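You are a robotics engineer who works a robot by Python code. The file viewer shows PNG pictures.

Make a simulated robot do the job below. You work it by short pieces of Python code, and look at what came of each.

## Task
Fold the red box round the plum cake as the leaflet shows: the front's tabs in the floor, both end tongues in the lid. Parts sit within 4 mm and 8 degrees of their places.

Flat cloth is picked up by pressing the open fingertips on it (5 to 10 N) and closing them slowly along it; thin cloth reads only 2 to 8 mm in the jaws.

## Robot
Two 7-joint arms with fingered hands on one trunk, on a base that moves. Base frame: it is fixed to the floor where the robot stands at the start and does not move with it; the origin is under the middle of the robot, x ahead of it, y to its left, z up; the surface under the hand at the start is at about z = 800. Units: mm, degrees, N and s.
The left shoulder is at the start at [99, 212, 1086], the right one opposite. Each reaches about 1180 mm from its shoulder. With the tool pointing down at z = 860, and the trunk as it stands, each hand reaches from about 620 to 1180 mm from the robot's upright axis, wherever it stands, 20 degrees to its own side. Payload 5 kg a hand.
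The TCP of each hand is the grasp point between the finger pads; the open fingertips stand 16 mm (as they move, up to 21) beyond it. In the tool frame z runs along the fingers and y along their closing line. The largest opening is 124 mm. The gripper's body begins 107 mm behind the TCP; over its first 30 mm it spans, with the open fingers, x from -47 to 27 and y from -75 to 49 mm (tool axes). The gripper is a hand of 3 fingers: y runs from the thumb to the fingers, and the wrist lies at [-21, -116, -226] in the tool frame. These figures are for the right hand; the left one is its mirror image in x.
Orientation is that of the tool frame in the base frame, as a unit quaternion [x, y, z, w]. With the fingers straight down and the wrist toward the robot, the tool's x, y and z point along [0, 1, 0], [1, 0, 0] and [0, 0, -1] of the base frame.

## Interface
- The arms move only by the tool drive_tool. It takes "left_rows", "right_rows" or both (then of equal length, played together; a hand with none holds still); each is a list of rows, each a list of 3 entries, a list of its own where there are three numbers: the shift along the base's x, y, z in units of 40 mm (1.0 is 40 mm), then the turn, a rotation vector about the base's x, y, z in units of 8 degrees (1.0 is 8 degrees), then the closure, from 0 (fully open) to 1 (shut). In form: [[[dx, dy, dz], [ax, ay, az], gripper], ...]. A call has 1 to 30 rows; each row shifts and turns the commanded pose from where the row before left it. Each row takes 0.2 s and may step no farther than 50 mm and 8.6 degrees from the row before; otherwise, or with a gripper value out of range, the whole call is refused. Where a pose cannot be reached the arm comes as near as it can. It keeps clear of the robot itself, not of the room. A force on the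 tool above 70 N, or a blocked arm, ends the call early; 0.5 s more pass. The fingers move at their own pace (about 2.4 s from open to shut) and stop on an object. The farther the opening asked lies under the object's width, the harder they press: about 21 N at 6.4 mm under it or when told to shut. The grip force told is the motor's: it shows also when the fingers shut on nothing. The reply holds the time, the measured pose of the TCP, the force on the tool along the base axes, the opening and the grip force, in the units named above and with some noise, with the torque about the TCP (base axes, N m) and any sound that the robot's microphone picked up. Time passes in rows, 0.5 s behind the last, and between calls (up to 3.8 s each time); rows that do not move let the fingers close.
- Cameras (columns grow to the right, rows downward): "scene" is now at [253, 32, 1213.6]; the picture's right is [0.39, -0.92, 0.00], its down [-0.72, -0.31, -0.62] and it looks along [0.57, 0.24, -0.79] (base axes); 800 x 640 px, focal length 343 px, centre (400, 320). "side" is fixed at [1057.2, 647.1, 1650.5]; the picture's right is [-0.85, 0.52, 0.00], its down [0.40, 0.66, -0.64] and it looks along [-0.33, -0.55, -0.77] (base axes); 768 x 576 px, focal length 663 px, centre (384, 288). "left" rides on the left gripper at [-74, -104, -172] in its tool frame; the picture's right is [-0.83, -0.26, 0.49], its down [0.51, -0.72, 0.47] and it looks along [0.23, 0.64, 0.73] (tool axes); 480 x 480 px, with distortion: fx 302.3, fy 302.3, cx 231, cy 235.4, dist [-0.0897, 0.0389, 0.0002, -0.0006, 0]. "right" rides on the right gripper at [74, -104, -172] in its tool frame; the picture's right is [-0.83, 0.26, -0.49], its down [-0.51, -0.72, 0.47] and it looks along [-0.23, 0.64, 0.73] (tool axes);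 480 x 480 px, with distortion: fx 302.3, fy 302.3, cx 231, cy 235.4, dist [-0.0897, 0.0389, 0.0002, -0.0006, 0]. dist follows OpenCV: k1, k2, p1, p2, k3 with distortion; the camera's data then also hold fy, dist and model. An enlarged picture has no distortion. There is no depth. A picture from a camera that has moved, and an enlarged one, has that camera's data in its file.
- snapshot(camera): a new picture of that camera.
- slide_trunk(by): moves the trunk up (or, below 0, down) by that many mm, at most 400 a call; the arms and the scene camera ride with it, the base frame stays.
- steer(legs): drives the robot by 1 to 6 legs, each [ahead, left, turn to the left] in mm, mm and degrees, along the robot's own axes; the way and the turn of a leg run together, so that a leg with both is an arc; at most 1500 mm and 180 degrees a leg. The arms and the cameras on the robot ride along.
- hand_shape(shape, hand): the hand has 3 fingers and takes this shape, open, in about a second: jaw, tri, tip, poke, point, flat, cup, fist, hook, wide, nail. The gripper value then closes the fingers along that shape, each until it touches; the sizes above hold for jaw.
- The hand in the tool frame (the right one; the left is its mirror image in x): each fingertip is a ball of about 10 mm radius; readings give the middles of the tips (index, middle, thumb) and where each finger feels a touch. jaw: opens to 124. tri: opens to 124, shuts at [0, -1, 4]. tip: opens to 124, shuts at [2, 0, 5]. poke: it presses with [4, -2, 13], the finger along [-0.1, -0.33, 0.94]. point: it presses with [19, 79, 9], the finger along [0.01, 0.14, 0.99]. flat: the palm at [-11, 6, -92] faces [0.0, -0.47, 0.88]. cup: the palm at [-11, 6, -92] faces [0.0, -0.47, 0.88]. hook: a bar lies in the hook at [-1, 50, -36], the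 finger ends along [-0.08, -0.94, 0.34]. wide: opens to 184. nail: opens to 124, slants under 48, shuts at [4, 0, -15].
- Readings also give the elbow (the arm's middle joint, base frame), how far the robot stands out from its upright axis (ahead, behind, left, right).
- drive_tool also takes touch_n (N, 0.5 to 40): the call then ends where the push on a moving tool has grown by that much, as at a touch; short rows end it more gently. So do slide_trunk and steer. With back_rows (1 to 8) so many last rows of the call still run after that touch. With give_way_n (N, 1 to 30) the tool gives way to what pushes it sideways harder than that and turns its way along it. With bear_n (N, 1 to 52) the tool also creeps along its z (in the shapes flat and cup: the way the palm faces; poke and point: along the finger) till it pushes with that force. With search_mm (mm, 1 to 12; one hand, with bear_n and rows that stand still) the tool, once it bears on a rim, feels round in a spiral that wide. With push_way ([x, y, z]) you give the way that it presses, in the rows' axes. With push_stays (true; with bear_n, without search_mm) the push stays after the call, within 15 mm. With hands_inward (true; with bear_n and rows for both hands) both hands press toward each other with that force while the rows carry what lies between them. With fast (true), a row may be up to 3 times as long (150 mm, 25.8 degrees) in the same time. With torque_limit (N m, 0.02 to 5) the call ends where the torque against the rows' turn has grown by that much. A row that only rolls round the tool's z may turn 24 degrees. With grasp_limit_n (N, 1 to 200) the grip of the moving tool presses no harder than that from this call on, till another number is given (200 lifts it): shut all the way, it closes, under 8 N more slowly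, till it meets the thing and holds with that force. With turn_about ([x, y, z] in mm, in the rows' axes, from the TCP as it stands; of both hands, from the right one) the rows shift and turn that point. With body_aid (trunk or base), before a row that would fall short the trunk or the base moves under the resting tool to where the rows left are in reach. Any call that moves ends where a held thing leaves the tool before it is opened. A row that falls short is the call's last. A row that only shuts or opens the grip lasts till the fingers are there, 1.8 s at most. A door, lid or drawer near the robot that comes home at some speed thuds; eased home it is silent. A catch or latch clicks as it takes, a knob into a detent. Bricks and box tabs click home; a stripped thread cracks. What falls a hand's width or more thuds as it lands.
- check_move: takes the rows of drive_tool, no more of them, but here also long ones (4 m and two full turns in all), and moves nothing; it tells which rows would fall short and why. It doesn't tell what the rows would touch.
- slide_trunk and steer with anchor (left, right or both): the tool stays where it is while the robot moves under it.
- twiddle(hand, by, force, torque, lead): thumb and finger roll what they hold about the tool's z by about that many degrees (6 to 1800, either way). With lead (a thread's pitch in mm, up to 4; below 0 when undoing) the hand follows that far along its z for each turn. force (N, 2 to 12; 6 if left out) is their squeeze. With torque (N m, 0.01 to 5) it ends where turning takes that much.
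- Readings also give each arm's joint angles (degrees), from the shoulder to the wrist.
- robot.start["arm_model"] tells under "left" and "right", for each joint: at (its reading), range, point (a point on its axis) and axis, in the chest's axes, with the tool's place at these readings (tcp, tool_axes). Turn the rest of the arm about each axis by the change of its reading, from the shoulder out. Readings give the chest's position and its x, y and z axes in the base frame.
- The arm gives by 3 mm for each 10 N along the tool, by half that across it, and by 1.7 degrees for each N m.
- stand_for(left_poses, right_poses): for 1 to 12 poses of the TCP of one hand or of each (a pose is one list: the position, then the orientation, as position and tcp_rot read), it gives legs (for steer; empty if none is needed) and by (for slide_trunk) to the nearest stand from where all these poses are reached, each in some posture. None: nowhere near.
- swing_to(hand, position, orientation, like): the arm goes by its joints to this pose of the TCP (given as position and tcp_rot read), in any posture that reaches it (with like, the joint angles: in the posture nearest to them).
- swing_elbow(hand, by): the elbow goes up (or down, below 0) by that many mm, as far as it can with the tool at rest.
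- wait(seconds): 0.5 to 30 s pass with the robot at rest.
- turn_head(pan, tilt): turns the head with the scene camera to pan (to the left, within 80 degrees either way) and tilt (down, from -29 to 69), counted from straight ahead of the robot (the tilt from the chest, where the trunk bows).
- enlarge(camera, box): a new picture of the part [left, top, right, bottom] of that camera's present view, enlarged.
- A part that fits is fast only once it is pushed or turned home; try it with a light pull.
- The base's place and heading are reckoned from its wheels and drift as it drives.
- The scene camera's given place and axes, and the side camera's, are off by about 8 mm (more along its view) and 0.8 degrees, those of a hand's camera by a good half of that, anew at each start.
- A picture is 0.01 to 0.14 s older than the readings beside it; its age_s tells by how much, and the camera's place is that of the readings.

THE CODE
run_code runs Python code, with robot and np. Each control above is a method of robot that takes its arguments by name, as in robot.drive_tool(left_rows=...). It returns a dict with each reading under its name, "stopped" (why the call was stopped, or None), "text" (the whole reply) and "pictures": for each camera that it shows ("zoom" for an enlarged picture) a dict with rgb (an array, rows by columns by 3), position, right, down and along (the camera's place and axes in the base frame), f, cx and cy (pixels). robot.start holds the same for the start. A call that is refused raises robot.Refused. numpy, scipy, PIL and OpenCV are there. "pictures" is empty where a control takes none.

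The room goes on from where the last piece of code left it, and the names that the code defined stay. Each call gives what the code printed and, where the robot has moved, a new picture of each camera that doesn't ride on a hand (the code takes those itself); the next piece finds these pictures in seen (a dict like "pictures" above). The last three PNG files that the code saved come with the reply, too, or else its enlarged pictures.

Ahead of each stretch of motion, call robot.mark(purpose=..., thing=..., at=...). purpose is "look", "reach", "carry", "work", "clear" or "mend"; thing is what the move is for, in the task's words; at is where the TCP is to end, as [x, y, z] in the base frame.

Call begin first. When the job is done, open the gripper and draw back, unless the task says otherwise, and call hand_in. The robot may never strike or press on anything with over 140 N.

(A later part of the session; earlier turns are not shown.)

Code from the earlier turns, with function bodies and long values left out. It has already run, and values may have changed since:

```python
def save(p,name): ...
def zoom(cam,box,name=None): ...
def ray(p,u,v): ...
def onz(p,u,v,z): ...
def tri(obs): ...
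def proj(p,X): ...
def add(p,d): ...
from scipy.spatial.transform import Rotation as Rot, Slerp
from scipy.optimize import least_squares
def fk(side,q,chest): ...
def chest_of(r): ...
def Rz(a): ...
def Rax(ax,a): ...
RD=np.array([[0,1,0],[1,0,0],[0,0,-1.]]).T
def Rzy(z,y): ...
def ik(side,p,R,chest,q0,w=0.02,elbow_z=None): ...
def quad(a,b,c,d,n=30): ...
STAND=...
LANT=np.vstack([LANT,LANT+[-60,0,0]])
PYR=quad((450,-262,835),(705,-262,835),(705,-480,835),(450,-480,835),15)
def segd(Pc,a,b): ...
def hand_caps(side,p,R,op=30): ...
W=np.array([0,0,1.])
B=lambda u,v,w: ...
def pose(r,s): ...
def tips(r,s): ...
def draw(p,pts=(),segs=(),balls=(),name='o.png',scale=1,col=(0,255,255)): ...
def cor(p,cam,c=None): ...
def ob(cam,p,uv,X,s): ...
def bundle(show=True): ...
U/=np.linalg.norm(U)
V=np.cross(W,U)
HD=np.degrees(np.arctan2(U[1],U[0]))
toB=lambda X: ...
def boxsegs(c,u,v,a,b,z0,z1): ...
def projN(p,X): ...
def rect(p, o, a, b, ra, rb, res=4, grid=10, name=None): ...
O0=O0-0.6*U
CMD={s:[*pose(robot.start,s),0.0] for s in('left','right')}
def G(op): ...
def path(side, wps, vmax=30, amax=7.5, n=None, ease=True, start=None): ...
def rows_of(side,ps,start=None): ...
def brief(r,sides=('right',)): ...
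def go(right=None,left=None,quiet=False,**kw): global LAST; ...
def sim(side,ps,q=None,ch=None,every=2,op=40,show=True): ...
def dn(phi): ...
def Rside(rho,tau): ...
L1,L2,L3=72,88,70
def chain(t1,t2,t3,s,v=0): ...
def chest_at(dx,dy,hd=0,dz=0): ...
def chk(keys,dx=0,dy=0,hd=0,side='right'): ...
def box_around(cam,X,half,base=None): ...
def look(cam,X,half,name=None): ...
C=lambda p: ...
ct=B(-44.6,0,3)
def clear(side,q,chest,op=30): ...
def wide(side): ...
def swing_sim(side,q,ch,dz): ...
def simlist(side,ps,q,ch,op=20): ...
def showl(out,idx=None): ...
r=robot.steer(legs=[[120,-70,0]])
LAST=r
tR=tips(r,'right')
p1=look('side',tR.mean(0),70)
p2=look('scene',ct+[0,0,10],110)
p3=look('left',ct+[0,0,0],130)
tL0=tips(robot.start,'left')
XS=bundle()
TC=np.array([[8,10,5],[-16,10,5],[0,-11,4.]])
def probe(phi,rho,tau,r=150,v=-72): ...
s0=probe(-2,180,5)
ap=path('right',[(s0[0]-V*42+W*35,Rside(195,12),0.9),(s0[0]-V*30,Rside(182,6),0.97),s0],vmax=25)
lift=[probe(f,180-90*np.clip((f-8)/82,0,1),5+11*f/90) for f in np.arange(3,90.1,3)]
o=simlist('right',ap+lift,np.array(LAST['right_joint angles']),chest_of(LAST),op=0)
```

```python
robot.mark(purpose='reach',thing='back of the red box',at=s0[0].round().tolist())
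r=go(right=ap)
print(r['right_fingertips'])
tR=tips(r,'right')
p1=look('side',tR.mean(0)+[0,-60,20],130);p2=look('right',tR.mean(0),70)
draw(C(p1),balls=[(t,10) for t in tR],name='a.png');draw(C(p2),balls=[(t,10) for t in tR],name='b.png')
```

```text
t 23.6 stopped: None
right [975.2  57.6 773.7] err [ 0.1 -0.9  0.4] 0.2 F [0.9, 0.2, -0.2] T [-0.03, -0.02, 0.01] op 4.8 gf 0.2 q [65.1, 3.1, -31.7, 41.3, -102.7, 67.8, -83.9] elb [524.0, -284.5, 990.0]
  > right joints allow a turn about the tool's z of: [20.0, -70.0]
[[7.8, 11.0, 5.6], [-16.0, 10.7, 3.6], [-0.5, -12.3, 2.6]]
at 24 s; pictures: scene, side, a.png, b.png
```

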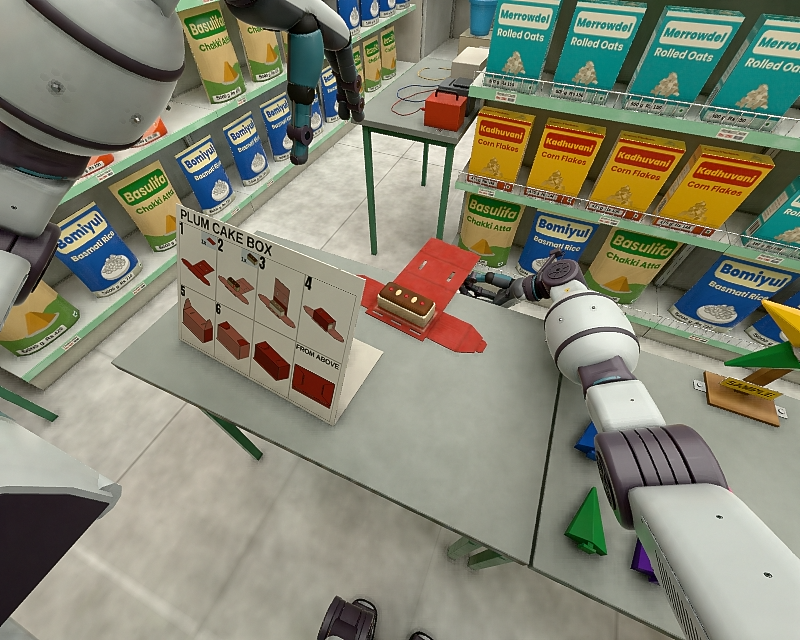

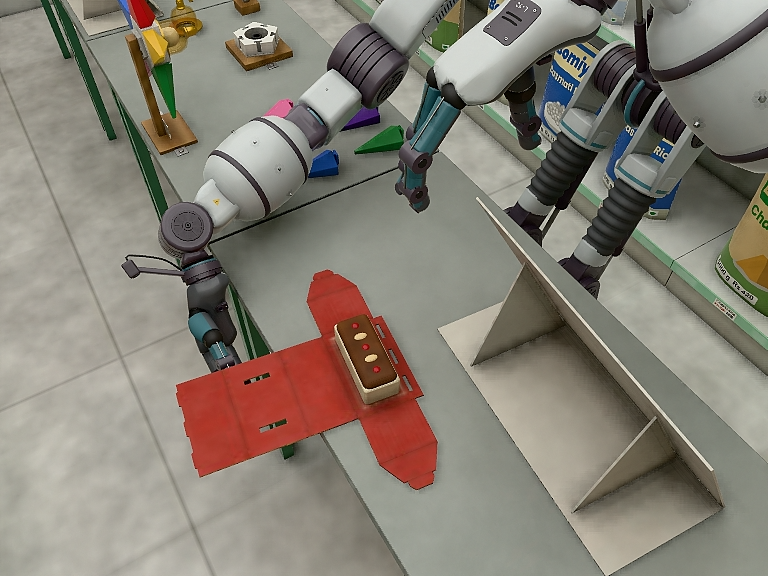

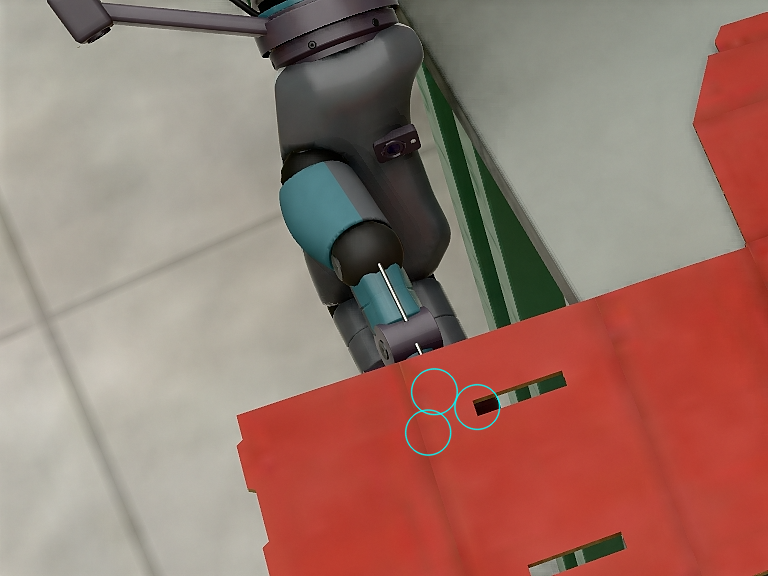

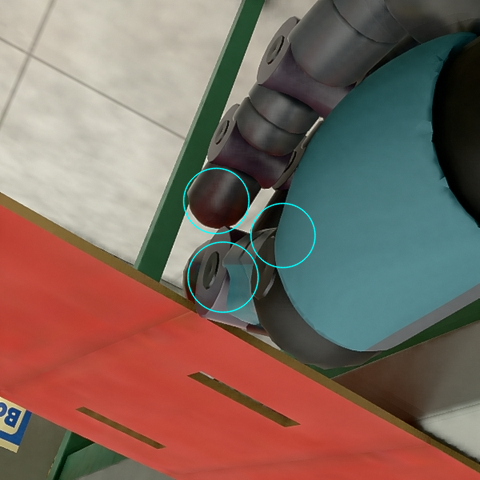

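```python
def probe2(f):
    rr=np.interp(f,[0,20,45,70,90,120],[150,145,130,135,150,150]);ta=np.interp(f,[0,45,90],[5,3,5])
    p,R,g=probe(f,180-90*np.clip((f-8)/82,0,1),ta,r=rr);return (p-dn(f)[1]*5,R,g)
robot.mark(purpose='work',thing='back of the red box',at=probe2(90)[0].round().tolist())
lift=[probe2(f) for f in [2,5,9,13,17,22,27,32,37,41,45]]
r=go(right=lift+[lift[-1]]*3)
BOX=dict(L1=72,L2=88,L3=70)
def strip_segs(t1,t2,t3,off=0):
    S=[];a=B(0,0,1.5);ph=0
    for L,t in((L1,t1),(L2,t2),(L3,t3)):
        ph+=t;d,n=dn(ph);b=a+L*d;o=off*n
        S+=[(a+o-78*V,b+o-78*V),(a+o+78*V,b+o+78*V),(b+o-78*V,b+o+78*V)];a=b
    return S
FLOOR=lambda:[(B(-102.6,-80,3),B(-102.6,80,3)),(B(-102.6,-80,3),B(0,-80,3)),(B(-102.6,80,3),B(0,80,3))]
p1=look('side',B(30,0,70),150);p2=look('scene',B(30,0,70),150)
for p,n in((p1,'a'),(p2,'b')): draw(C(p),segs=strip_segs(45,0,0)+FLOOR(),name=n+'.png')
```

```text
t 26.7 stopped: None
right [939.6  63.5 873.2] err [-1.6  0.   2.7] 0.2 F [0.6, -1.0, -0.3] T [-0.01, -0.02, -0.01] op 4.6 gf 0.0 q [69.3, 2.5, -28.3, 42.4, -93.1, 91.5, -47.5] elb [549.6, -282.3, 1015.0]
  > left_mean force: [-0.15, -0.36, -0.04]
  > right_mean force: [-0.22, 0.0, -0.72]
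  > right_touch: [-, [-24.3, 8.8, 5.2], -]
  > right joints allow a turn about the tool's z of: [20.0, -110.0]
at 27 s; pictures: scene, side, a.png, b.png
```

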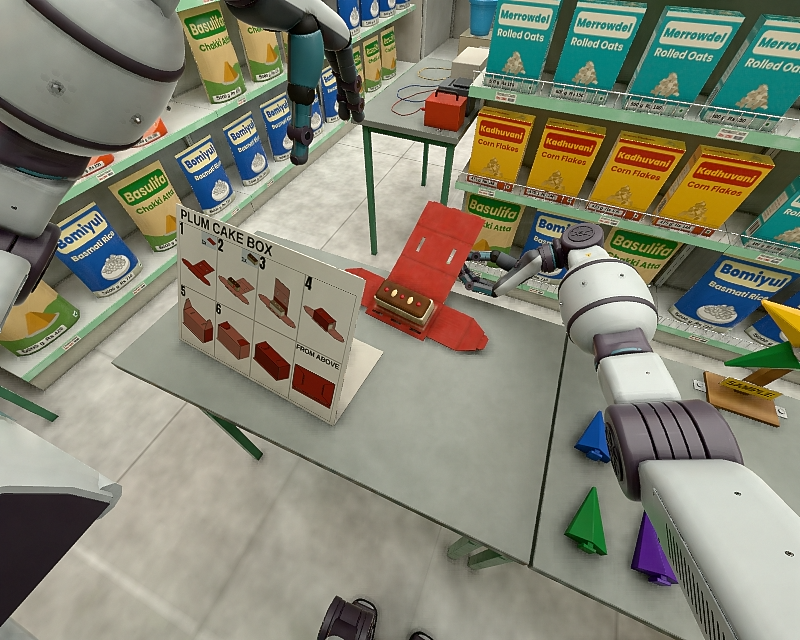

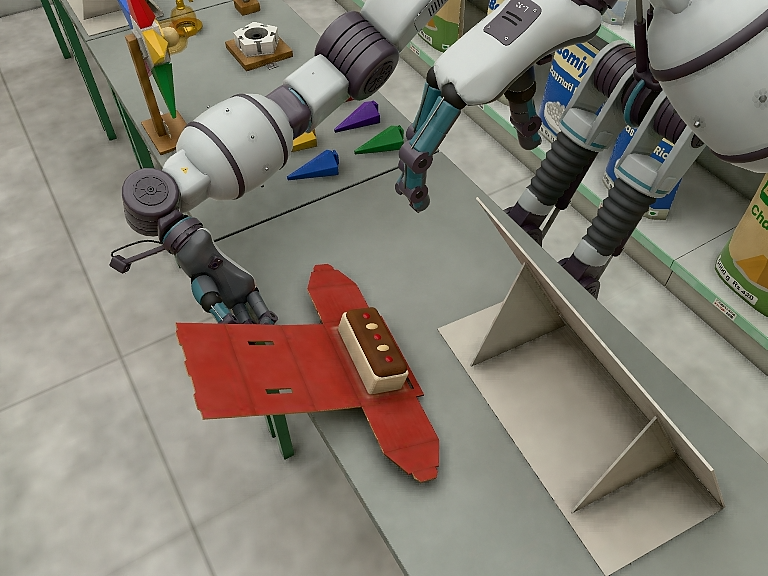

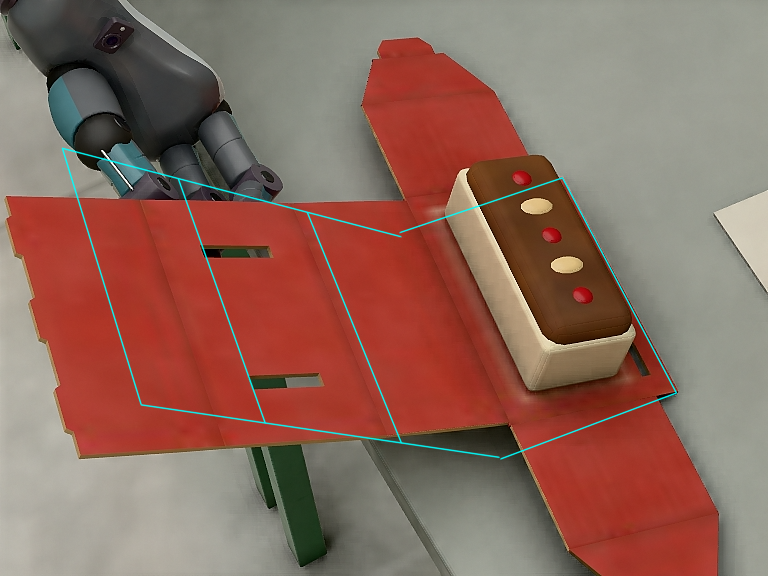

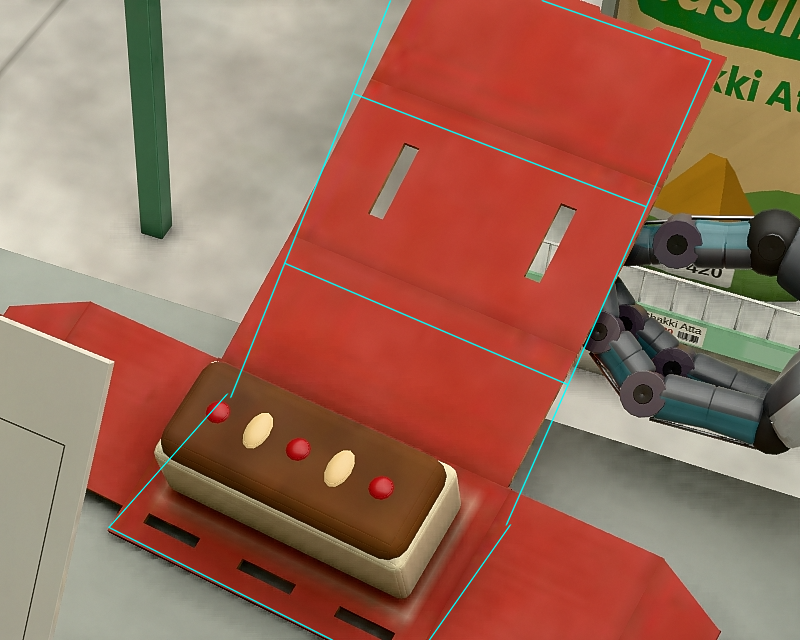

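```python
NAMES=['x','y','z','yaw','pitch','roll','t1','t2','t3','r1','r2','r3','l1','l2','l3']
ST=dict(zip(NAMES,[O0[0],O0[1],800,HD,0,0]+[0]*9))
GE=dict(h1=72.,h2=160.,e0=80.,e1=155.,e2=192.)
def Th(p,ax,a):
    R=Rax(ax,a);T=np.eye(4);T[:3,:3]=R;T[:3,3]=np.array(p)-R@np.array(p);return T
def frames(s):
    F=np.eye(4);F[:3,:3]=Rz(s['yaw'])@Rax([0,-1,0],s['pitch'])@Rax([1,0,0],s['roll']);F[:3,3]=[s['x'],s['y'],s['z']]
    T={'floor':F}
    T['back']=F@Th([0,0,1.5],[0,-1,0],s['t1']);T['lid']=T['back']@Th([GE['h1'],0,1.5],[0,-1,0],s['t2']);T['front']=T['lid']@Th([GE['h2'],0,1.5],[0,-1,0],s['t3'])
    for k,m in(('r',-1),('l',1)):
        T['end'+k]=F@Th([0,m*GE['e0'],1.5],[m,0,0],s[k+'1']);T['flap'+k]=T['end'+k]@Th([0,m*GE['e1'],1.5],[m,0,0],s[k+'2']);T['tongue'+k]=T['flap'+k]@Th([0,m*GE['e2'],1.5],[m,0,0],s[k+'3'])
    return T
def PT(s,panel,u,v,w=3): return (frames(s)[panel]@np.array([u,v,w,1.]))[:3]
def rc(u0,u1,v0,v1): return [(u0,v0),(u1,v0),(u1,v1),(u0,v1)]
OUT={'floor':[rc(-102.6,0,-80,80)]+[rc(-91.6,-86,c-14.4,c+14.4) for c in(-52,0,52)],'back':[rc(0,72,-78,78)],'lid':[rc(72,160,-78,78),rc(95.8,135.8,38,46.3),rc(95.8,135.8,-46.3,-38)],
 'front':[[(160,-78),(229.6,-78)]+sum([[(229.6,c-13.5),(232.6,c-11),(232.6,c+11),(229.6,c+13.5)] for c in(-52,0,52)],[])+[(229.6,78),(160,78)]]}
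for k,m in(('r',-1),('l',1)):
    OUT['end'+k]=[rc(-88.2,0,m*80,m*155)];OUT['flap'+k]=[[(-88.2,m*155),(0,m*155),(-20.5,m*192),(-68,m*192)]]
    OUT['tongue'+k]=[[(-62.4,m*192),(-26,m*192),(-26,m*199),(-32.2,m*207.3),(-56.2,m*207.3),(-62.4,m*199)]]
def msegs(s,p=None,only=None):
    T=frames(s);S=[]
    for k,polys in OUT.items():
        if only and k not in only: continue
        w=3
        if p is not None and (np.array(p['position'])-(T[k]@np.array([*polys[0][0],1.5,1]))[:3])@T[k][:3,2]<0: w=0
        for poly in polys:
            X=[(T[k]@np.array([u,v,w,1.]))[:3] for u,v in poly];S+=[(X[i],X[i-1]) for i in range(len(X))]
    return S
def over(p,s=None,name='a.png',balls=(),scale=1,only=None,cake=False):
    s=s or ST;q=C(p);S=msegs(s,q,only)
    if cake:
        F=frames(s)['floor'];S+=[((F@np.r_[a,1])[:3],(F@np.r_[b,1])[:3]) for a,b in boxsegs(np.array([-44.4,0,3.]),np.eye(3)[0],np.eye(3)[1],26,64,0,38)]
    return draw(q,segs=S,balls=[(t,10) for t in balls],name=name,scale=scale)
def fit(obs,free,s0=None,prior=None,show=True):
    s0=dict(s0 or ST);free=free.split()
    def f(x):
        s=dict(s0);s.update(zip(free,x));T=frames(s);e=[]
        for p,uv,pan,X in obs: e.append(proj(C(p),(T[pan]@np.r_[X,1.])[:3])-uv)
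        for k,(m,sg) in (prior or {}).items(): e.append([(s[k]-m)/sg])
        return np.concatenate(e)
    r=least_squares(f,[s0[k] for k in free],loss='soft_l1',f_scale=2);s0.update(zip(free,map(float,r.x)))
    if show: print({k:round(s0[k],1) for k in free},'res',np.round(f(r.x),0).astype(int).tolist())
    return s0
obs=[(p1,(677,392),'floor',(-102.6,80,3)),(p1,(506,425),'back',(0,78,3)),(p1,(407,201),'back',(0,-78,3)),(p1,(11,196),'front',(229.6,-78,3)),(p1,(82,455),'front',(229.6,78,3)),
(p1,(141,200),'lid',(160,-78,3)),(p1,(220,444),'lid',(160,78,3)),(p1,(268,246),'lid',(95.8,-46.3,3)),(p1,(322,373),'lid',(95.8,38,3)),(p1,(718,513),'endl',(-88.2,155,3)),(p1,(570,549),'endl',(0,155,3)),(p1,(364,104),'endr',(0,-155,3)),(p1,(496,92),'endr',(-88.2,-155,3)),
(p2,(109,528),'floor',(-102.6,80,3)),(p2,(511,489),'back',(0,-78,3)),(p2,(664,557),'endr',(0,-155,3)),(p2,(91,301),'endl',(0,155,3)),(p2,(727,58),'front',(229.6,-78,3)),(p2,(576,209),'lid',(135.8,-46.3,3)),(p2,(540,283),'lid',(95.8,-46.3,3)),(p2,(368,214),'lid',(95.8,46.3,3))]
S1=fit(obs,'x y z yaw pitch roll t1 t2 t3 r1 l1')
over(p1,S1,'a.png',cake=True);over(p2,S1,'b.png',cake=True);
```

```text
{'x': 833.5, 'y': 152.7, 'z': 829.8, 'yaw': -8.1, 'pitch': 17.7, 'roll': -0.1, 't1': 9.9, 't2': 2.1, 't3': 0.7, 'r1': 0.9, 'l1': 1.3} res [1, 1, 3, -1, -1, 0, -4, -1, -1, -1, -2, -1, 4, 2, 1, 0, -3, -1, 0, -1, -3, 0, -2, 1, -1, -1, -2, 3, -4, 0, -3, 0, 1, 0, -1, 0, 0, 0, -1, 1, 0, 1]
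at 27 s; pictures: a.png, b.png
```

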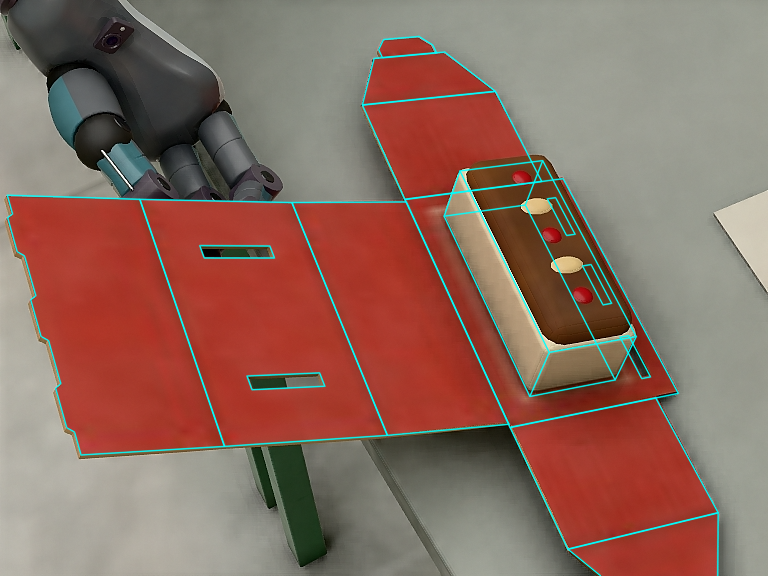

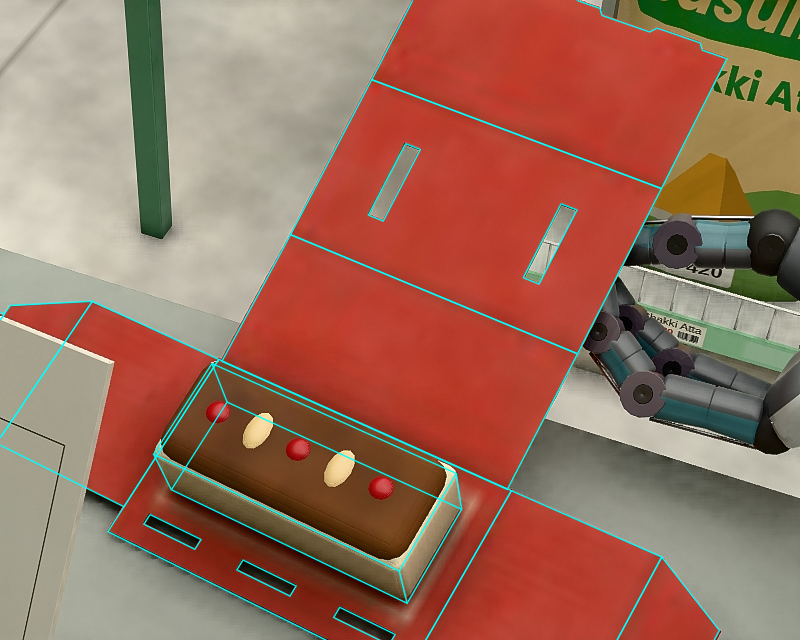

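```python
ch=chest_of(LAST);qL=np.array(LAST['left_joint angles'])
SWEEP=np.array([B(u,v,w) for u in np.arange(-170,60,15) for v in(78,40) for w in np.arange(10,240,15) if np.hypot(u,w-72)<170])
def sweepc(p,R): return min((round(segd(SWEEP,a,b)-r),k) for k,(a,b,r) in hand_caps('left',p,R,0).items())
res=[]
tgt=B(-28,128,18)
for yaw in(-60,-30,0,30):
  for pit in(10,25,40):
    for rol in(0,-12,-25):
        R=Rz(HD)@Rax([1,0,0],rol)@Rax([0,1,0],pit)@Rz(yaw)@RD
        for ez in(1250,1350,1450):
            q,e=ik('left',tgt,R,ch,qL,w=0.004,elbow_z=ez)
            c,el=clear('left',q,ch,0);res.append((min(c['stand'][0],sweepc(tgt,R)[0]+35),yaw,pit,rol,ez,round(e,1),q.round().astype(int),el.round(),c['stand'],sweepc(tgt,R)))
res.sort(key=lambda x:-x[0])
for x in res[:25]: print(x)
print()
for x in [x for x in res if x[4]==1250][:8]: print(x)
```

```text
(61, 0, 40, -25, 1350, np.float64(0.1), array([ 115,   37, -146,   62,  157,  -56,  -20]), array([ 560.,  417., 1312.]), (61, 'bulge'), (35, 'fing1'))
(61, 0, 40, -25, 1450, np.float64(0.5), array([ 115,   37, -146,   62,  157,  -55,  -20]), array([ 559.,  417., 1313.]), (61, 'bulge'), (35, 'fing1'))
(52, -30, 40, -12, 1250, np.float64(0.0), array([ 104,   41, -121,   56,  140,  -68,  -36]), array([ 542.,  435., 1249.]), (52, 'bulge'), (17, 'fing1'))
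(52, -30, 40, -12, 1350, np.float64(0.2), array([ 113,   34, -146,   57,  163,  -63,  -46]), array([ 572.,  398., 1299.]), (73, 'bulge'), (17, 'fing1'))
(52, -30, 40, -12, 1450, np.float64(0.6), array([ 113,   35, -146,   57,  163,  -63,  -46]), array([ 572.,  398., 1299.]), (72, 'bulge'), (17, 'fing1'))
(42, -30, 25, 0, 1350, np.float64(0.0), array([ 121,   42, -145,   78,  139,  -38,  -31]), array([ 532.,  450., 1349.]), (53, 'bulge'), (7, 'palm'))
(42, -30, 25, 0, 1450, np.float64(0.2), array([ 122,   42, -146,   78,  140,  -37,  -32]), array([ 534.,  447., 1353.]), (55, 'bulge'), (7, 'palm'))
(42, -30, 40, 0, 1250, np.float64(0.0), array([ 104,   43, -114,   64,  119,  -67,  -21]), array([ 534.,  445., 1250.]), (52, 'bulge'), (7, 'palm'))
(42, -30, 40, 0, 1350, np.float64(0.1), array([ 117,   34, -146,   64,  147,  -56,  -33]), array([ 574.,  395., 1325.]), (83, 'bulge'), (7, 'palm'))
(42, -30, 40, 0, 1450, np.float64(0.4), array([ 117,   34, -146,   64,  147,  -56,  -33]), array([ 573.,  396., 1326.]), (83, 'bulge'), (7, 'palm'))
(41, -60, 25, -12, 1350, np.float64(0.4), array([ 107,   41, -131,   55,  163,  -69,  -79]), array([ 543.,  435., 1259.]), (42, 'bulge'), (6, 'fing1'))
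(41, -60, 25, -12, 1450, np.float64(0.9), array([ 107,   41, -131,   55,  163,  -69,  -79]), array([ 543.,  436., 1260.]), (42, 'bulge'), (6, 'fing1'))
(41, -30, 40, -25, 1350, np.float64(0.6), array([ 103,   37, -131,   46,  163,  -75,  -52]), array([ 557.,  412., 1235.]), (41, 'fore'), (19, 'fing1'))
(41, -30, 40, -25, 1450, np.float64(1.1), array([ 103,   37, -131,   46,  163,  -75,  -52]), array([ 556.,  412., 1236.]), (41, 'fore'), (19, 'fing1'))
(40, -30, 40, -25, 1250, np.float64(0.1), array([ 103,   37, -130,   46,  163,  -75,  -52]), array([ 557.,  411., 1233.]), (40, 'fore'), (19, 'fing1'))
(39, -60, 25, -12, 1250, np.float64(0.0), array([ 105,   42, -126,   55,  159,  -70,  -77]), array([ 538.,  441., 1249.]), (39, 'bulge'), (6, 'fing1'))
(39, -60, 40, -12, 1350, np.float64(1.0), array([ 100,   30, -130,   34,  163,  -89,  -74]), array([ 580.,  362., 1206.]), (39, 'fore'), (4, 'fing1'))
(39, -60, 40, -12, 1450, np.float64(1.6), array([ 100,   31, -131,   35,  163,  -89,  -73]), array([ 580.,  364., 1208.]), (40, 'fore'), (4, 'fing1'))
(39, -30, 25, -12, 1350, np.float64(0.0), array([ 119,   43, -146,   71,  162,  -44,  -51]), array([ 532.,  452., 1331.]), (39, 'bulge'), (19, 'fing1'))
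(39, -30, 25, -12, 1450, np.float64(0.3), array([ 119,   43, -146,   71,  162,  -44,  -51]), array([ 532.,  452., 1331.]), (39, 'bulge'), (19, 'fing1'))
(38, -60, 40, -12, 1250, np.float64(0.3), array([  99,   30, -130,   34,  163,  -90,  -74]), array([ 581.,  361., 1204.]), (38, 'fore'), (4, 'fing1'))
(34, 0, 40, -25, 1250, np.float64(0.0), array([ 104,   45, -117,   62,  130,  -63,   -8]), array([ 522.,  460., 1249.]), (34, 'bulge'), (35, 'fing1'))
(33, -60, 10, 0, 1350, np.float64(0.0), array([ 121,   44, -146,   76,  163,  -41,  -83]), array([ 523.,  462., 1342.]), (37, 'bulge'), (-2, 'palm'))
(33, -60, 10, 0, 1450, np.float64(0.4), array([ 121,   44, -146,   76,  163,  -41,  -83]), array([ 523.,  462., 1342.]), (37, 'bulge'), (-2, 'palm'))
(33, -60, 25, 0, 1250, np.float64(0.0), array([ 104,   45, -116,   63,  136,  -65,  -62]), array([ 522.,  459., 1249.]), (37, 'bulge'), (-2, 'palm'))

(52, -30, 40, -12, 1250, np.float64(0.0), array([ 104,   41, -121,   56,  140,  -68,  -36]), array([ 542.,  435., 1249.]), (52, 'bulge'), (17, 'fing1'))
(42, -30, 40, 0, 1250, np.float64(0.0), array([ 104,   43, -114,   64,  119,  -67,  -21]), array([ 534.,  445., 1250.]), (52, 'bulge'), (7, 'palm'))
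(40, -30, 40, -25, 1250, np.float64(0.1), array([ 103,   37, -130,   46,  163,  -75,  -52]), array([ 557.,  411., 1233.]), (40, 'fore'), (19, 'fing1'))
(39, -60, 25, -12, 1250, np.float64(0.0), array([ 105,   42, -126,   55,  159,  -70,  -77]), array([ 538.,  441., 1249.]), (39, 'bulge'), (6, 'fing1'))
(38, -60, 40, -12, 1250, np.float64(0.3), array([  99,   30, -130,   34,  163,  -90,  -74]), array([ 581.,  361., 1204.]), (38, 'fore'), (4, 'fing1'))
(34, 0, 40, -25, 1250, np.float64(0.0), array([ 104,   45, -117,   62,  130,  -63,   -8]), array([ 522.,  460., 1249.]), (34, 'bulge'), (35, 'fing1'))
(33, -60, 25, 0, 1250, np.float64(0.0), array([ 104,   45, -116,   63,  136,  -65,  -62]), array([ 522.,  459., 1249.]), (37, 'bulge'), (-2, 'palm'))
(33, -60, 40, 0, 1250, np.float64(0.0), array([ 106,   32, -134,   45,  155,  -79,  -65]), array([ 582.,  374., 1249.]), (72, 'fore'), (-2, 'palm'))
at 27 s; pictures: none, as the robot has not moved
```

```python
def hand_caps(side,p,R,op=30):
    m=1 if side=='right' else -1
    T=lambda x,y,z:p+R@np.array([m*x,y,z]);h=op/2
    return {'wrist':(T(-21,-116,-226),T(-21,-110,-218),62),'flange':(T(-21,-83,-182),T(-21,-65,-158),42),'palm':(T(-10,-50,-135),T(-8,15,-90),36),
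      'cam':(T(74,-104,-172),T(74,-106,-175),22),'camarm':(T(74,-104,-172),T(10,-85,-175),10),
      'thumb1':(T(0,-45,-105),T(0,-38-h*.45,-55),19),'thumb2':(T(0,-38-h*.45,-50),T(0,-h-10,2),11),
      'fing1':(T(-5,30,-85),T(-5,40+h*.5,-42),24),'fing2':(T(-4,40+h*.5,-42),T(-4,h+10,0),18)}
def clear(side,q,chest,op=30):
    p,R,pts,_=fk(side,q,chest); caps=hand_caps(side,p,R,op)
    d=pts[3]-pts[5];d/=np.linalg.norm(d)
    caps['upper']=(pts[1],pts[3],65);caps['fore']=(pts[3],pts[5],48);caps['bulge']=(pts[5]+d*150,pts[5]+d*180,80);caps['elbow']=(pts[3],pts[3]+1e-3,70)
    out={}
    for nm,Pc in (('stand',STAND),('lant',LANT),('pyr',PYR)):
        out[nm]=min((round(segd(Pc,a,b)-r),k) for k,(a,b,r) in caps.items())
    def td(a,b,r):
        X=a+np.linspace(0,1,8)[:,None]*(b-a);dx=np.maximum(0,np.maximum(400-X[:,0],X[:,0]-902));return np.hypot(dx,np.maximum(0,X[:,2]-800)).min()-r
    out['table']=min((round(td(a,b,r)),k) for k,(a,b,r) in caps.items() if k not in('thumb2','fing1','fing2'))
    return out,pts[3]
TLo=np.array(LAST['left_fingertips'])
def press_pose(X,R,T=TLo):
    t=(T[:2]@R.T);i=np.argmin(t[:,2]);return X+10*W-t[i]
for yaw,pit,rol in[(-10,32,-14),(-15,36,-10),(0,30,-18),(-25,30,-8)]:
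    RL=Rz(HD)@Rax([1,0,0],rol)@Rax([0,1,0],pit)@Rz(yaw)@RD
    pL=press_pose(B(-30,128,3),RL)
    sw=min((round(segd(SWEEP,a,b)-r),k) for k,(a,b,r) in hand_caps('left',pL,RL,124).items())
    Rm=Slerp([0,1],Rot.from_matrix([CMD['left'][1],RL]))(0.7).as_matrix()
    pa=path('left',[(pL+[15,10,200],Rm,0),(pL+[0,0,45],RL,0)])+[(pL,RL,0)]
    for dz in(120,200):
        q=swing_sim('left',qL,ch,dz);o=simlist('left',pa,q,ch,op=124)
        print(yaw,pit,rol,dz,pL,sw,min(x[3] for x in o),len(pa));showl(o,[0,8,len(o)-1])
```

```text
-10 32 -14 120 [769.8 298.3 855. ] (22, 'fing2') (-37, 'bulge') 16
    0 e0.0 [ 97  73 -56 125  73 -86  48] [ 336  591 1289] (139, 'thumb2')
    8 e0.0 [ 85  65 -62  97  90 -79  15] [ 379  566 1227] (75, 'thumb2')
    15 e0.0 [ 75  59 -66  85  92 -73   3] [ 398  537 1162] (-37, 'bulge')
-10 32 -14 200 [769.8 298.3 855. ] (22, 'fing2') (3, 'bulge') 16
    0 e0.0 [135  75 -99 125  78 -75  51] [ 310  597 1369] (139, 'thumb2')
    8 e0.0 [ 118   67 -104   97  102  -65   14] [ 383  571 1328] (75, 'thumb2')
    15 e0.0 [ 103   60 -107   85  109  -57    0] [ 431  540 1264] (3, 'bulge')
-15 36 -10 120 [773.5 301.8 858.3] (22, 'fing1') (-31, 'bulge') 16
    0 e0.0 [ 97  73 -56 124  73 -87  47] [ 337  591 1289] (139, 'thumb2')
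    8 e0.0 [ 87  63 -62  94  90 -83  12] [ 395  557 1226] (79, 'thumb2')
    15 e0.0 [ 77  56 -67  82  92 -78  -1] [ 418  524 1159] (-31, 'bulge')
-15 36 -10 200 [773.5 301.8 858.3] (22, 'fing1') (13, 'bulge') 16
    0 e0.0 [135  75 -99 124  78 -76  50] [ 310  597 1369] (139, 'thumb2')
    8 e0.0 [ 118   65 -104   94  104  -69   10] [ 398  562 1330] (79, 'thumb2')
    15 e0.0 [ 104   57 -107   82  110  -63   -4] [ 450  527 1263] (13, 'bulge')
0 30 -18 120 [768.4 288.4 855.5] (23, 'fing2') (-36, 'bulge') 16
    0 e0.0 [ 97  73 -56 125  73 -87  48] [ 337  591 1289] (139, 'thumb2')
    8 e0.0 [ 85  66 -62  99  87 -78  24] [ 375  568 1228] (73, 'thumb2')
    15 e0.0 [ 75  60 -67  89  89 -70  15] [ 389  544 1165] (-36, 'bulge')
0 30 -18 200 [768.4 288.4 855.5] (23, 'fing2') (1, 'bulge') 16
    0 e0.0 [135  75 -99 125  78 -76  51] [ 310  597 1369] (139, 'thumb2')
    8 e0.0 [ 119   68 -105   99   99  -64   23] [ 379  573 1329] (73, 'thumb2')
    15 e0.0 [ 104   61 -108   89  105  -55   13] [ 423  546 1268] (1, 'bulge')
-25 30 -8 120 [771.8 312.  850. ] (22, 'fing2') (-41, 'bulge') 17
    0 e0.0 [ 97  73 -56 125  73 -86  47] [ 335  592 1289] (139, 'thumb2')
    8 e0.0 [ 86  67 -61  96  92 -78   5] [ 372  570 1233] (76, 'thumb2')
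    16 e0.0 [ 75  59 -66  83  95 -73 -13] [ 399  536 1159] (-41, 'bulge')
-25 30 -8 200 [771.8 312.  850. ] (22, 'fing2') (-1, 'bulge') 17
    0 e0.0 [135  75 -99 125  78 -75  50] [ 308  597 1368] (139, 'thumb2')
    8 e0.0 [ 119   68 -104   96  104  -65    3] [ 373  575 1330] (76, 'thumb2')
    16 e0.0 [ 102   60 -106   83  113  -58  -17] [ 432  539 1259] (-1, 'bulge')
at 27 s; pictures: none, as the robot has not moved
```

```python
for yaw,pit,rol in[(-10,34,-10),(-10,40,-12),(0,40,-15),(-15,38,-5)]:
    RL=Rz(HD)@Rax([1,0,0],rol)@Rax([0,1,0],pit)@Rz(yaw)@RD
    pL=press_pose(B(-24,132,3),RL)
    sw=min((round(segd(SWEEP,a,b)-r),k) for k,(a,b,r) in hand_caps('left',pL,RL,124).items())
    pa=path('left',[(pL+[12,6,200],RL,0)]);pb=path('left',[(pL,RL,0)],start=pa[-1],vmax=20)
    o=simlist('left',pa,qL,ch,op=124);print(yaw,pit,rol,pL,sw,min(x[3] for x in o));showl(o,[len(o)-1])
    for dz in(200,260,320):
        q=swing_sim('left',o[-1][0],ch,dz);o2=simlist('left',pb,q,ch,op=124);print('  ',dz,min(clear('left',x[0],ch,124)[0]['stand'] for x in o2));showl(o2,[0,len(o2)-1])
```

```text
-10 34 -10 [777.5 298.6 857.4] (25, 'fing2') (76, 'bulge')
    8 e0.0 [  71   48  -30   88   77 -109    9] [ 442  489 1123] (76, 'bulge')
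   200 (9, 'bulge')
    0 e0.0 [114  61 -98  88 107 -78   8] [ 425  546 1320] (85, 'thumb2')
    12 e0.0 [ 101   58 -102   84  103  -62    4] [ 441  533 1253] (9, 'bulge')
   260 (31, 'bulge')
    0 e0.0 [ 129   59 -120   88  116  -70    5] [ 431  536 1380] (85, 'thumb2')
    12 e0.0 [ 114   55 -123   84  113  -54    1] [ 463  520 1308] (31, 'bulge')
   320 (49, 'bulge')
    0 e0.0 [ 141   53 -139   88  127  -62    0] [ 441  513 1439] (85, 'thumb2')
    12 e0.0 [ 124   50 -140   84  125  -47   -4] [ 487  496 1356] (49, 'bulge')
-10 40 -12 [782.8 300.6 862.9] (26, 'fing2') (73, 'fore')
    8 e0.0 [  75   46  -32   82   79 -114    8] [ 465  473 1129] (73, 'fore')
   200 (20, 'bulge')
    0 e0.0 [ 115   58 -101   82  112  -83    5] [ 450  529 1326] (97, 'thumb2')
    12 e0.0 [ 102   55 -104   78  109  -68    0] [ 465  514 1254] (20, 'bulge')
   260 (43, 'bulge')
    0 e0.0 [ 129   55 -122   82  122  -75    1] [ 456  517 1386] (97, 'thumb2')
    12 e0.0 [ 114   52 -124   78  121  -61   -4] [ 487  500 1307] (43, 'bulge')
   320 (64, 'bulge')
    0 e0.0 [ 140   49 -141   82  135  -68   -6] [ 468  489 1446] (97, 'thumb2')
    12 e0.0 [ 123   46 -141   78  134  -54  -10] [ 511  473 1355] (64, 'bulge')
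0 40 -15 [782.6 290.7 864.7] (26, 'fing2') (75, 'fore')
    7 e0.0 [  75   46  -32   84   77 -114   17] [ 465  474 1130] (75, 'fore')
   200 (22, 'bulge')
    0 e0.0 [ 116   58 -100   84  109  -83   15] [ 450  529 1327] (97, 'thumb2')
    12 e0.0 [ 102   55 -104   80  105  -68   11] [ 465  515 1256] (22, 'bulge')
   260 (46, 'bulge')
    0 e0.0 [ 129   55 -121   84  119  -75   12] [ 455  517 1387] (97, 'thumb2')
    12 e0.0 [ 114   52 -124   80  116  -60    8] [ 486  501 1310] (46, 'bulge')
   320 (66, 'bulge')
    0 e0.0 [ 140   49 -140   84  130  -68    6] [ 466  491 1447] (97, 'thumb2')
    12 e0.0 [ 123   46 -140   80  129  -53    2] [ 509  474 1358] (66, 'bulge')
-15 38 -5 [781.1 300.8 861. ] (24, 'fing1') (78, 'fore')
    8 e0.0 [  75   47  -33   85   76 -113    5] [ 462  478 1132] (78, 'fore')
   200 (22, 'bulge')
    0 e0.0 [ 116   58 -101   85  108  -82    4] [ 447  531 1329] (94, 'thumb2')
    12 e0.0 [ 103   55 -105   81  104  -67    1] [ 462  517 1259] (22, 'bulge')
   260 (45, 'bulge')
    0 e0.0 [ 130   55 -122   85  117  -74    1] [ 453  519 1389] (94, 'thumb2')
    12 e0.0 [ 115   52 -124   81  115  -59   -2] [ 484  502 1313] (45, 'bulge')
   320 (65, 'bulge')
    0 e0.0 [ 140   49 -140   85  129  -66   -5] [ 463  492 1449] (94, 'thumb2')
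    12 e0.0 [ 124   47 -141   81  127  -52   -8] [ 507  476 1361] (65, 'bulge')
at 27 s; pictures: none, as the robot has not moved
```

```python
RL=Rz(HD)@Rax([1,0,0],-12)@Rax([0,1,0],38)@Rz(-5)@RD
pL=press_pose(B(-26,130,3),RL)
robot.mark(purpose='reach',thing='left end of the red box',at=pL.round().tolist())
r=go(left=path('left',[(pL+[12,6,200],RL,0)]))
r=robot.swing_elbow(hand='left',by=315);LAST=r;brief(r,('left','right'))
pb=path('left',[(pL+[0,0,45],RL,0)],vmax=24)
o2=simlist('left',pb+[(pL,RL,0)],np.array(r['left_joint angles']),chest_of(r),op=124);showl(o2)
print([clear('left',x[0],chest_of(r),124)[0]['stand'] for x in o2])
```

```text
t 28.8 stopped: None
left [ 789.5  299.9 1063.4] err [-0.8  1.4  1.3] 0.3 F [-0.4, 1.2, -0.8] T [0.01, -0.01, 0.01] op 123.6 gf 0.0 q [80.7, 52.9, -45.8, 86.1, 85.6, -104.2, 15.1] elb [447.6, 507.0, 1177.6]
  > right_touch: [-, [-25.1, 9.3, 5.5], -]
  > left joints allow a turn about the tool's z of: [80.0, -130.0]
t 32.2 stopped: None
left [ 789.7  299.3 1062.6] err [-0.6  0.8  0.5] 0.2 F [-0.5, -0.1, 0.7] T [-0.02, 0.01, 0.03] op 123.6 gf 0.1 q [144.6, 48.0, -146.2, 86.1, 133.2, -63.6, 1.0] elb [459.7, 485.7, 1468.7]
right [939.4  63.6 872.8] err [-1.8  0.1  2.3] 0.2 F [0.1, -1.4, -0.7] T [-0.03, -0.01, 0.01] op 4.8 gf 0.1 q [69.1, 2.0, -26.6, 42.5, -94.7, 92.1, -47.5] elb [548.6, -279.5, 1017.2]
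  > right_touch: [-, [-22.9, 8.1, 4.9], -]
    0 e0.0 [ 144   48 -146   86  133  -63    1] [ 461  486 1465] (90, 'thumb2')
    1 e0.0 [ 142   48 -146   86  133  -62    1] [ 465  487 1459] (87, 'thumb2')
    2 e0.0 [ 141   48 -146   86  132  -60    1] [ 469  486 1451] (86, 'thumb2')
    3 e0.0 [ 139   48 -146   86  132  -58    1] [ 474  486 1441] (90, 'thumb2')
    4 e0.0 [ 137   48 -146   86  131  -57    0] [ 479  485 1431] (98, 'thumb2')
    5 e0.0 [ 135   48 -146   86  131  -55    0] [ 484  483 1422] (107, 'thumb2')
    6 e0.0 [ 133   47 -146   85  131  -53    0] [ 489  482 1412] (109, 'thumb2')
    7 e0.0 [ 132   47 -146   85  131  -52   -1] [ 493  480 1405] (104, 'bulge')
    8 e0.0 [ 131   47 -146   85  131  -51   -1] [ 496  479 1399] (96, 'bulge')
    9 e0.0 [ 126   46 -145   83  131  -49   -2] [ 509  472 1373] (66, 'bulge')
[(90, 'thumb2'), (87, 'thumb2'), (86, 'thumb2'), (90, 'thumb2'), (98, 'thumb2'), (107, 'thumb2'), (109, 'thumb2'), (104, 'bulge'), (96, 'bulge'), (66, 'bulge')]
at 32 s; pictures: scene, side
```

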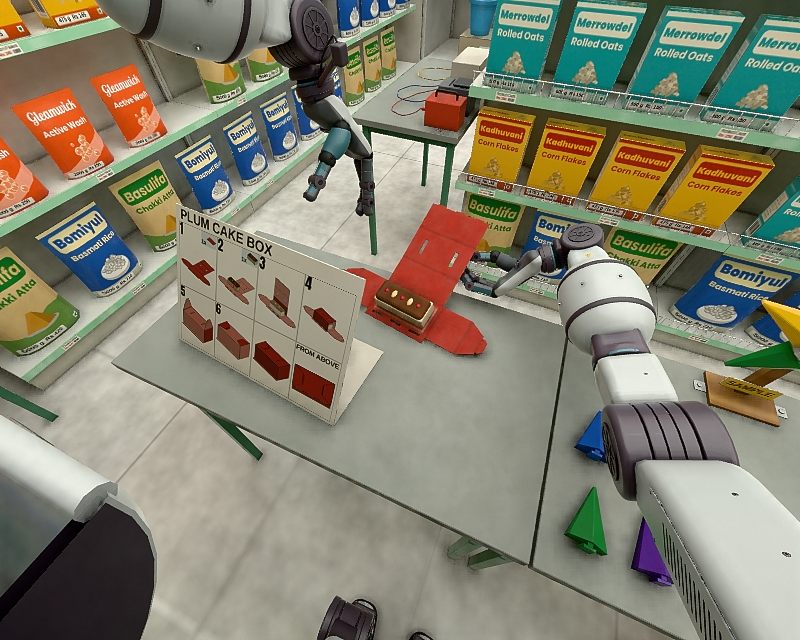

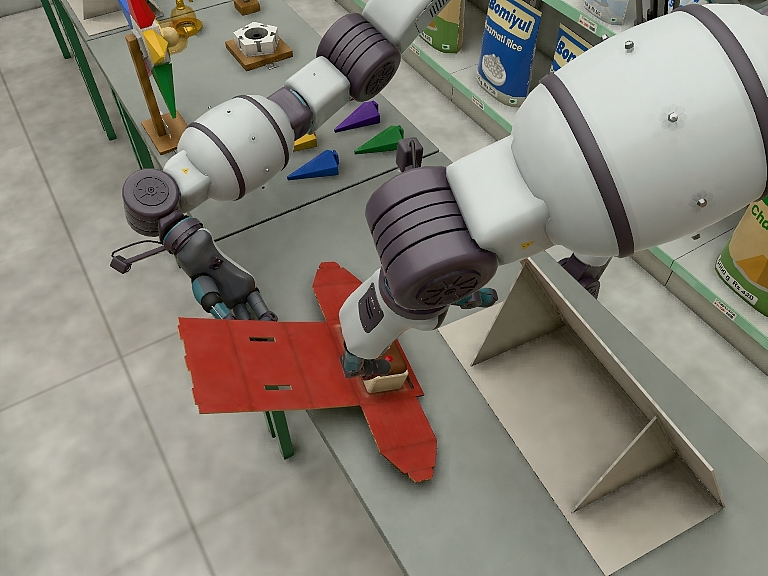

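```python
r=go(left=path('left',[(pL+[0,0,40],RL,0)],vmax=26))
tL=tips(r,'left')
p1=look('side',B(0,40,40),150);p2=look('scene',B(0,0,50),150);p3=look('left',B(-30,90,20),140)
over(p1,S1,'a.png',balls=tL,cake=True);over(p2,S1,'b.png',balls=tL,cake=True);over(p3,S1,'c.png',balls=tL,cake=True,scale=1.5);
print(clear('left',r['left_joint angles'],chest_of(r),124))
```

```text
t 34.4 stopped: None
left [780.1 291.2 900.9] err [ 1.8 -1.3 -1.2] 0.2 F [0.0, 1.1, -1.3] T [0.01, 0.02, 0.0] op 123.6 gf 0.0 q [116.4, 54.8, -120.8, 84.4, 112.9, -61.9, 7.3] elb [465.5, 514.5, 1320.7]
  > right_touch: [-, [-23.6, 7.9, 5.9], -]
  > left joints allow a turn about the tool's z of: [100.0, -140.0]
({'stand': (64, 'bulge'), 'lant': (627, 'cam'), 'pyr': (533, 'fing2'), 'table': (123, 'palm')}, array([ 466.6,  516.8, 1320.7]))
at 34 s; pictures: scene, side, a.png, b.png, c.png
```

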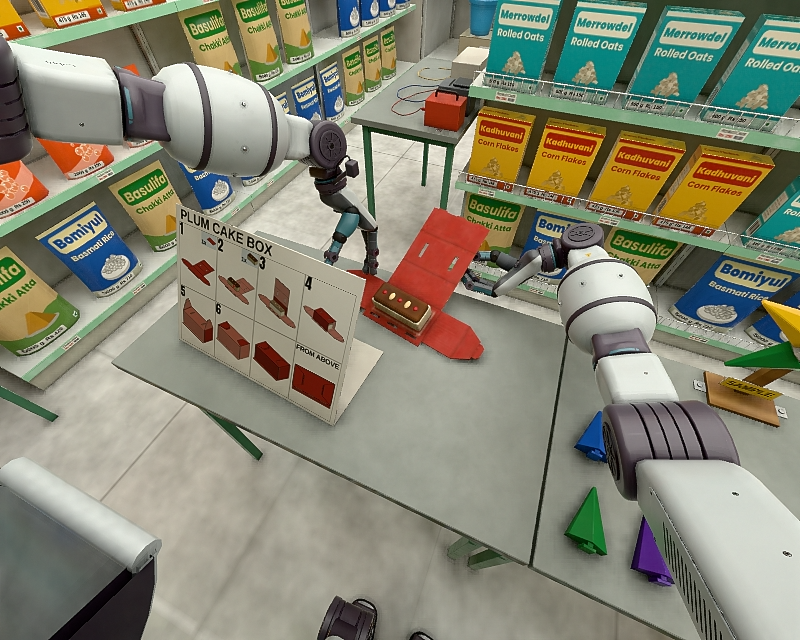

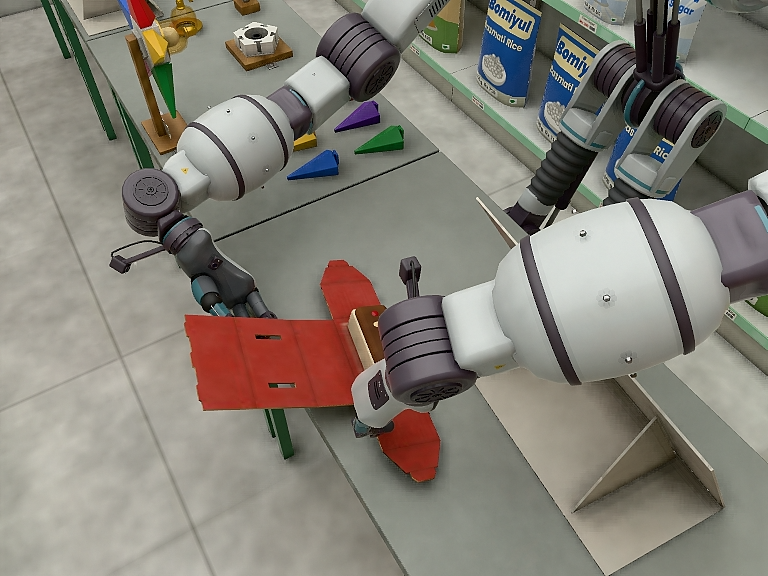

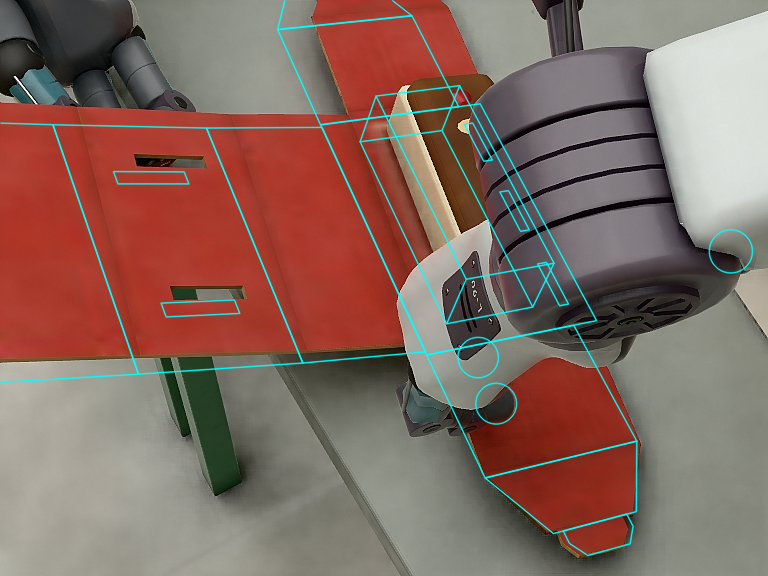

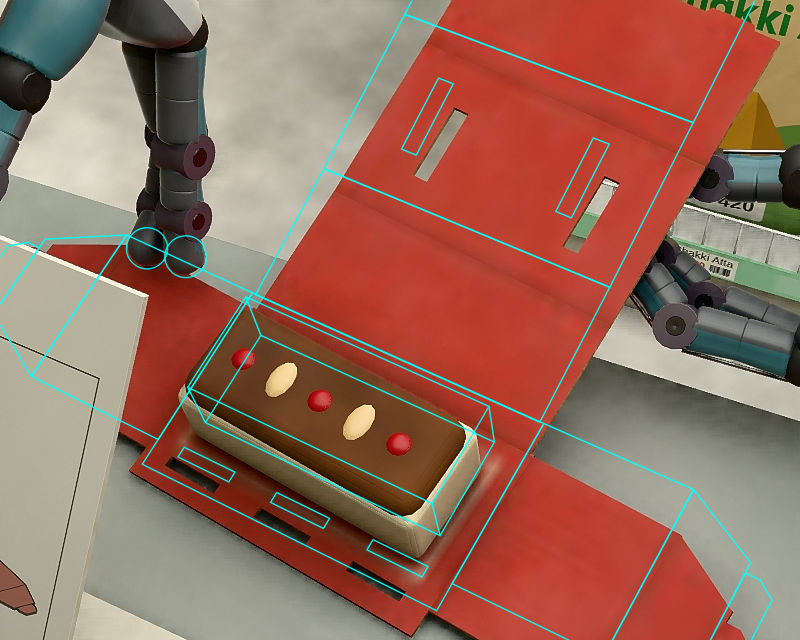

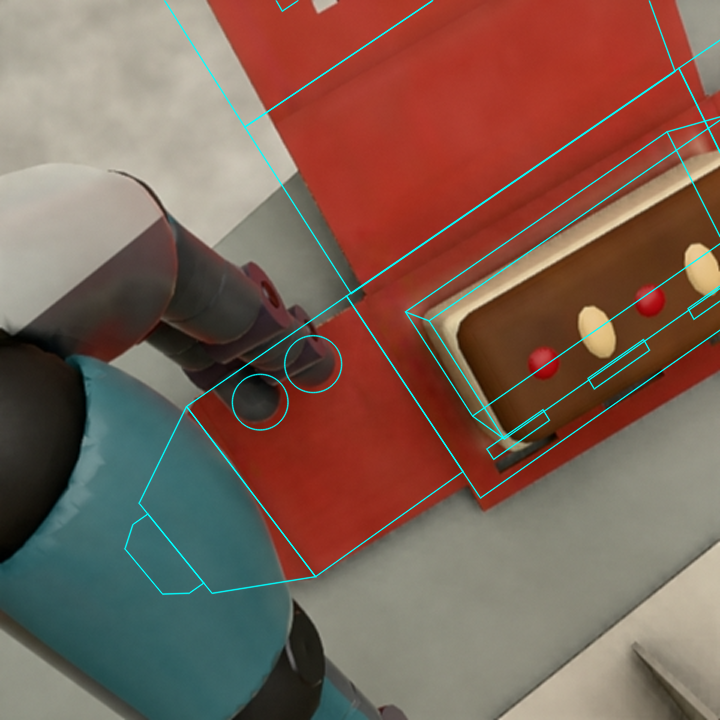

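```python
obs=[(p2,(130,470),'floor',(-102.6,80,3)),(p2,(412,634),'floor',(-102.6,-80,3)),(p2,(531,456),'back',(0,-78,3)),(p2,(680,533),'endr',(0,-155,3)),(p2,(779,42),'front',(229.6,-78,3)),(p2,(621,182),'lid',(135.8,-46.3,3)),(p2,(577,254),'lid',(95.8,-46.3,3)),(p2,(414,176),'lid',(95.8,46.3,3)),
(p1,(204,156),'lid',(95.8,-46.3,3)),(p1,(242,286),'lid',(95.8,38,3)),(p1,(641,442),'endl',(-88.2,155,3)),(p1,(349,114),'back',(0,-78,3)),(p1,(312,18),'endr',(0,-155,3)),
(p3,(484/1.5,510/1.5),'floor',(-102.6,80,3)),(p3,(364/1.5,294/1.5),'back',(0,78,3)),(p3,(705/1.5,97/1.5),'back',(0,-78,3))]
S1=fit(obs,'x y z yaw pitch roll t1 t2 t3 r1 l1',S1,prior={'t3':(0,1)})
over(p2,S1,'b.png',cake=True);
F=frames(S1)['floor'];print([ (np.linalg.inv(F)@np.r_[t,1])[:3] for t in tL],[ (np.linalg.inv(frames(S1)['lid'])@np.r_[t,1])[:3] for t in tips(LAST,'right')])
```

```text
{'x': 821.8, 'y': 149.3, 'z': 825.2, 'yaw': -12.4, 'pitch': 14.4, 'roll': -0.9, 't1': 11.2, 't2': 1.6, 't3': -0.0, 'r1': -0.9, 'l1': 3.3} res [1, 0, -1, 0, 0, -1, 0, 0, 1, 0, -1, 0, 0, -1, 0, 1, -1, 0, 0, 0, -3, -1, -2, 1, -1, -1, 0, 1, 3, 3, 0, 4, 0]
[array([ -7.1, 109. ,  38.1]), array([-10.1, 132.6,  32.2]), array([-96.6, 137.7, 147.3])] [array([132.5, -53.8, -27.9]), array([123.9, -55.7,  -7.8]), array([151.2, -55.8, -11.9])]
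at 34 s; pictures: b.png
```

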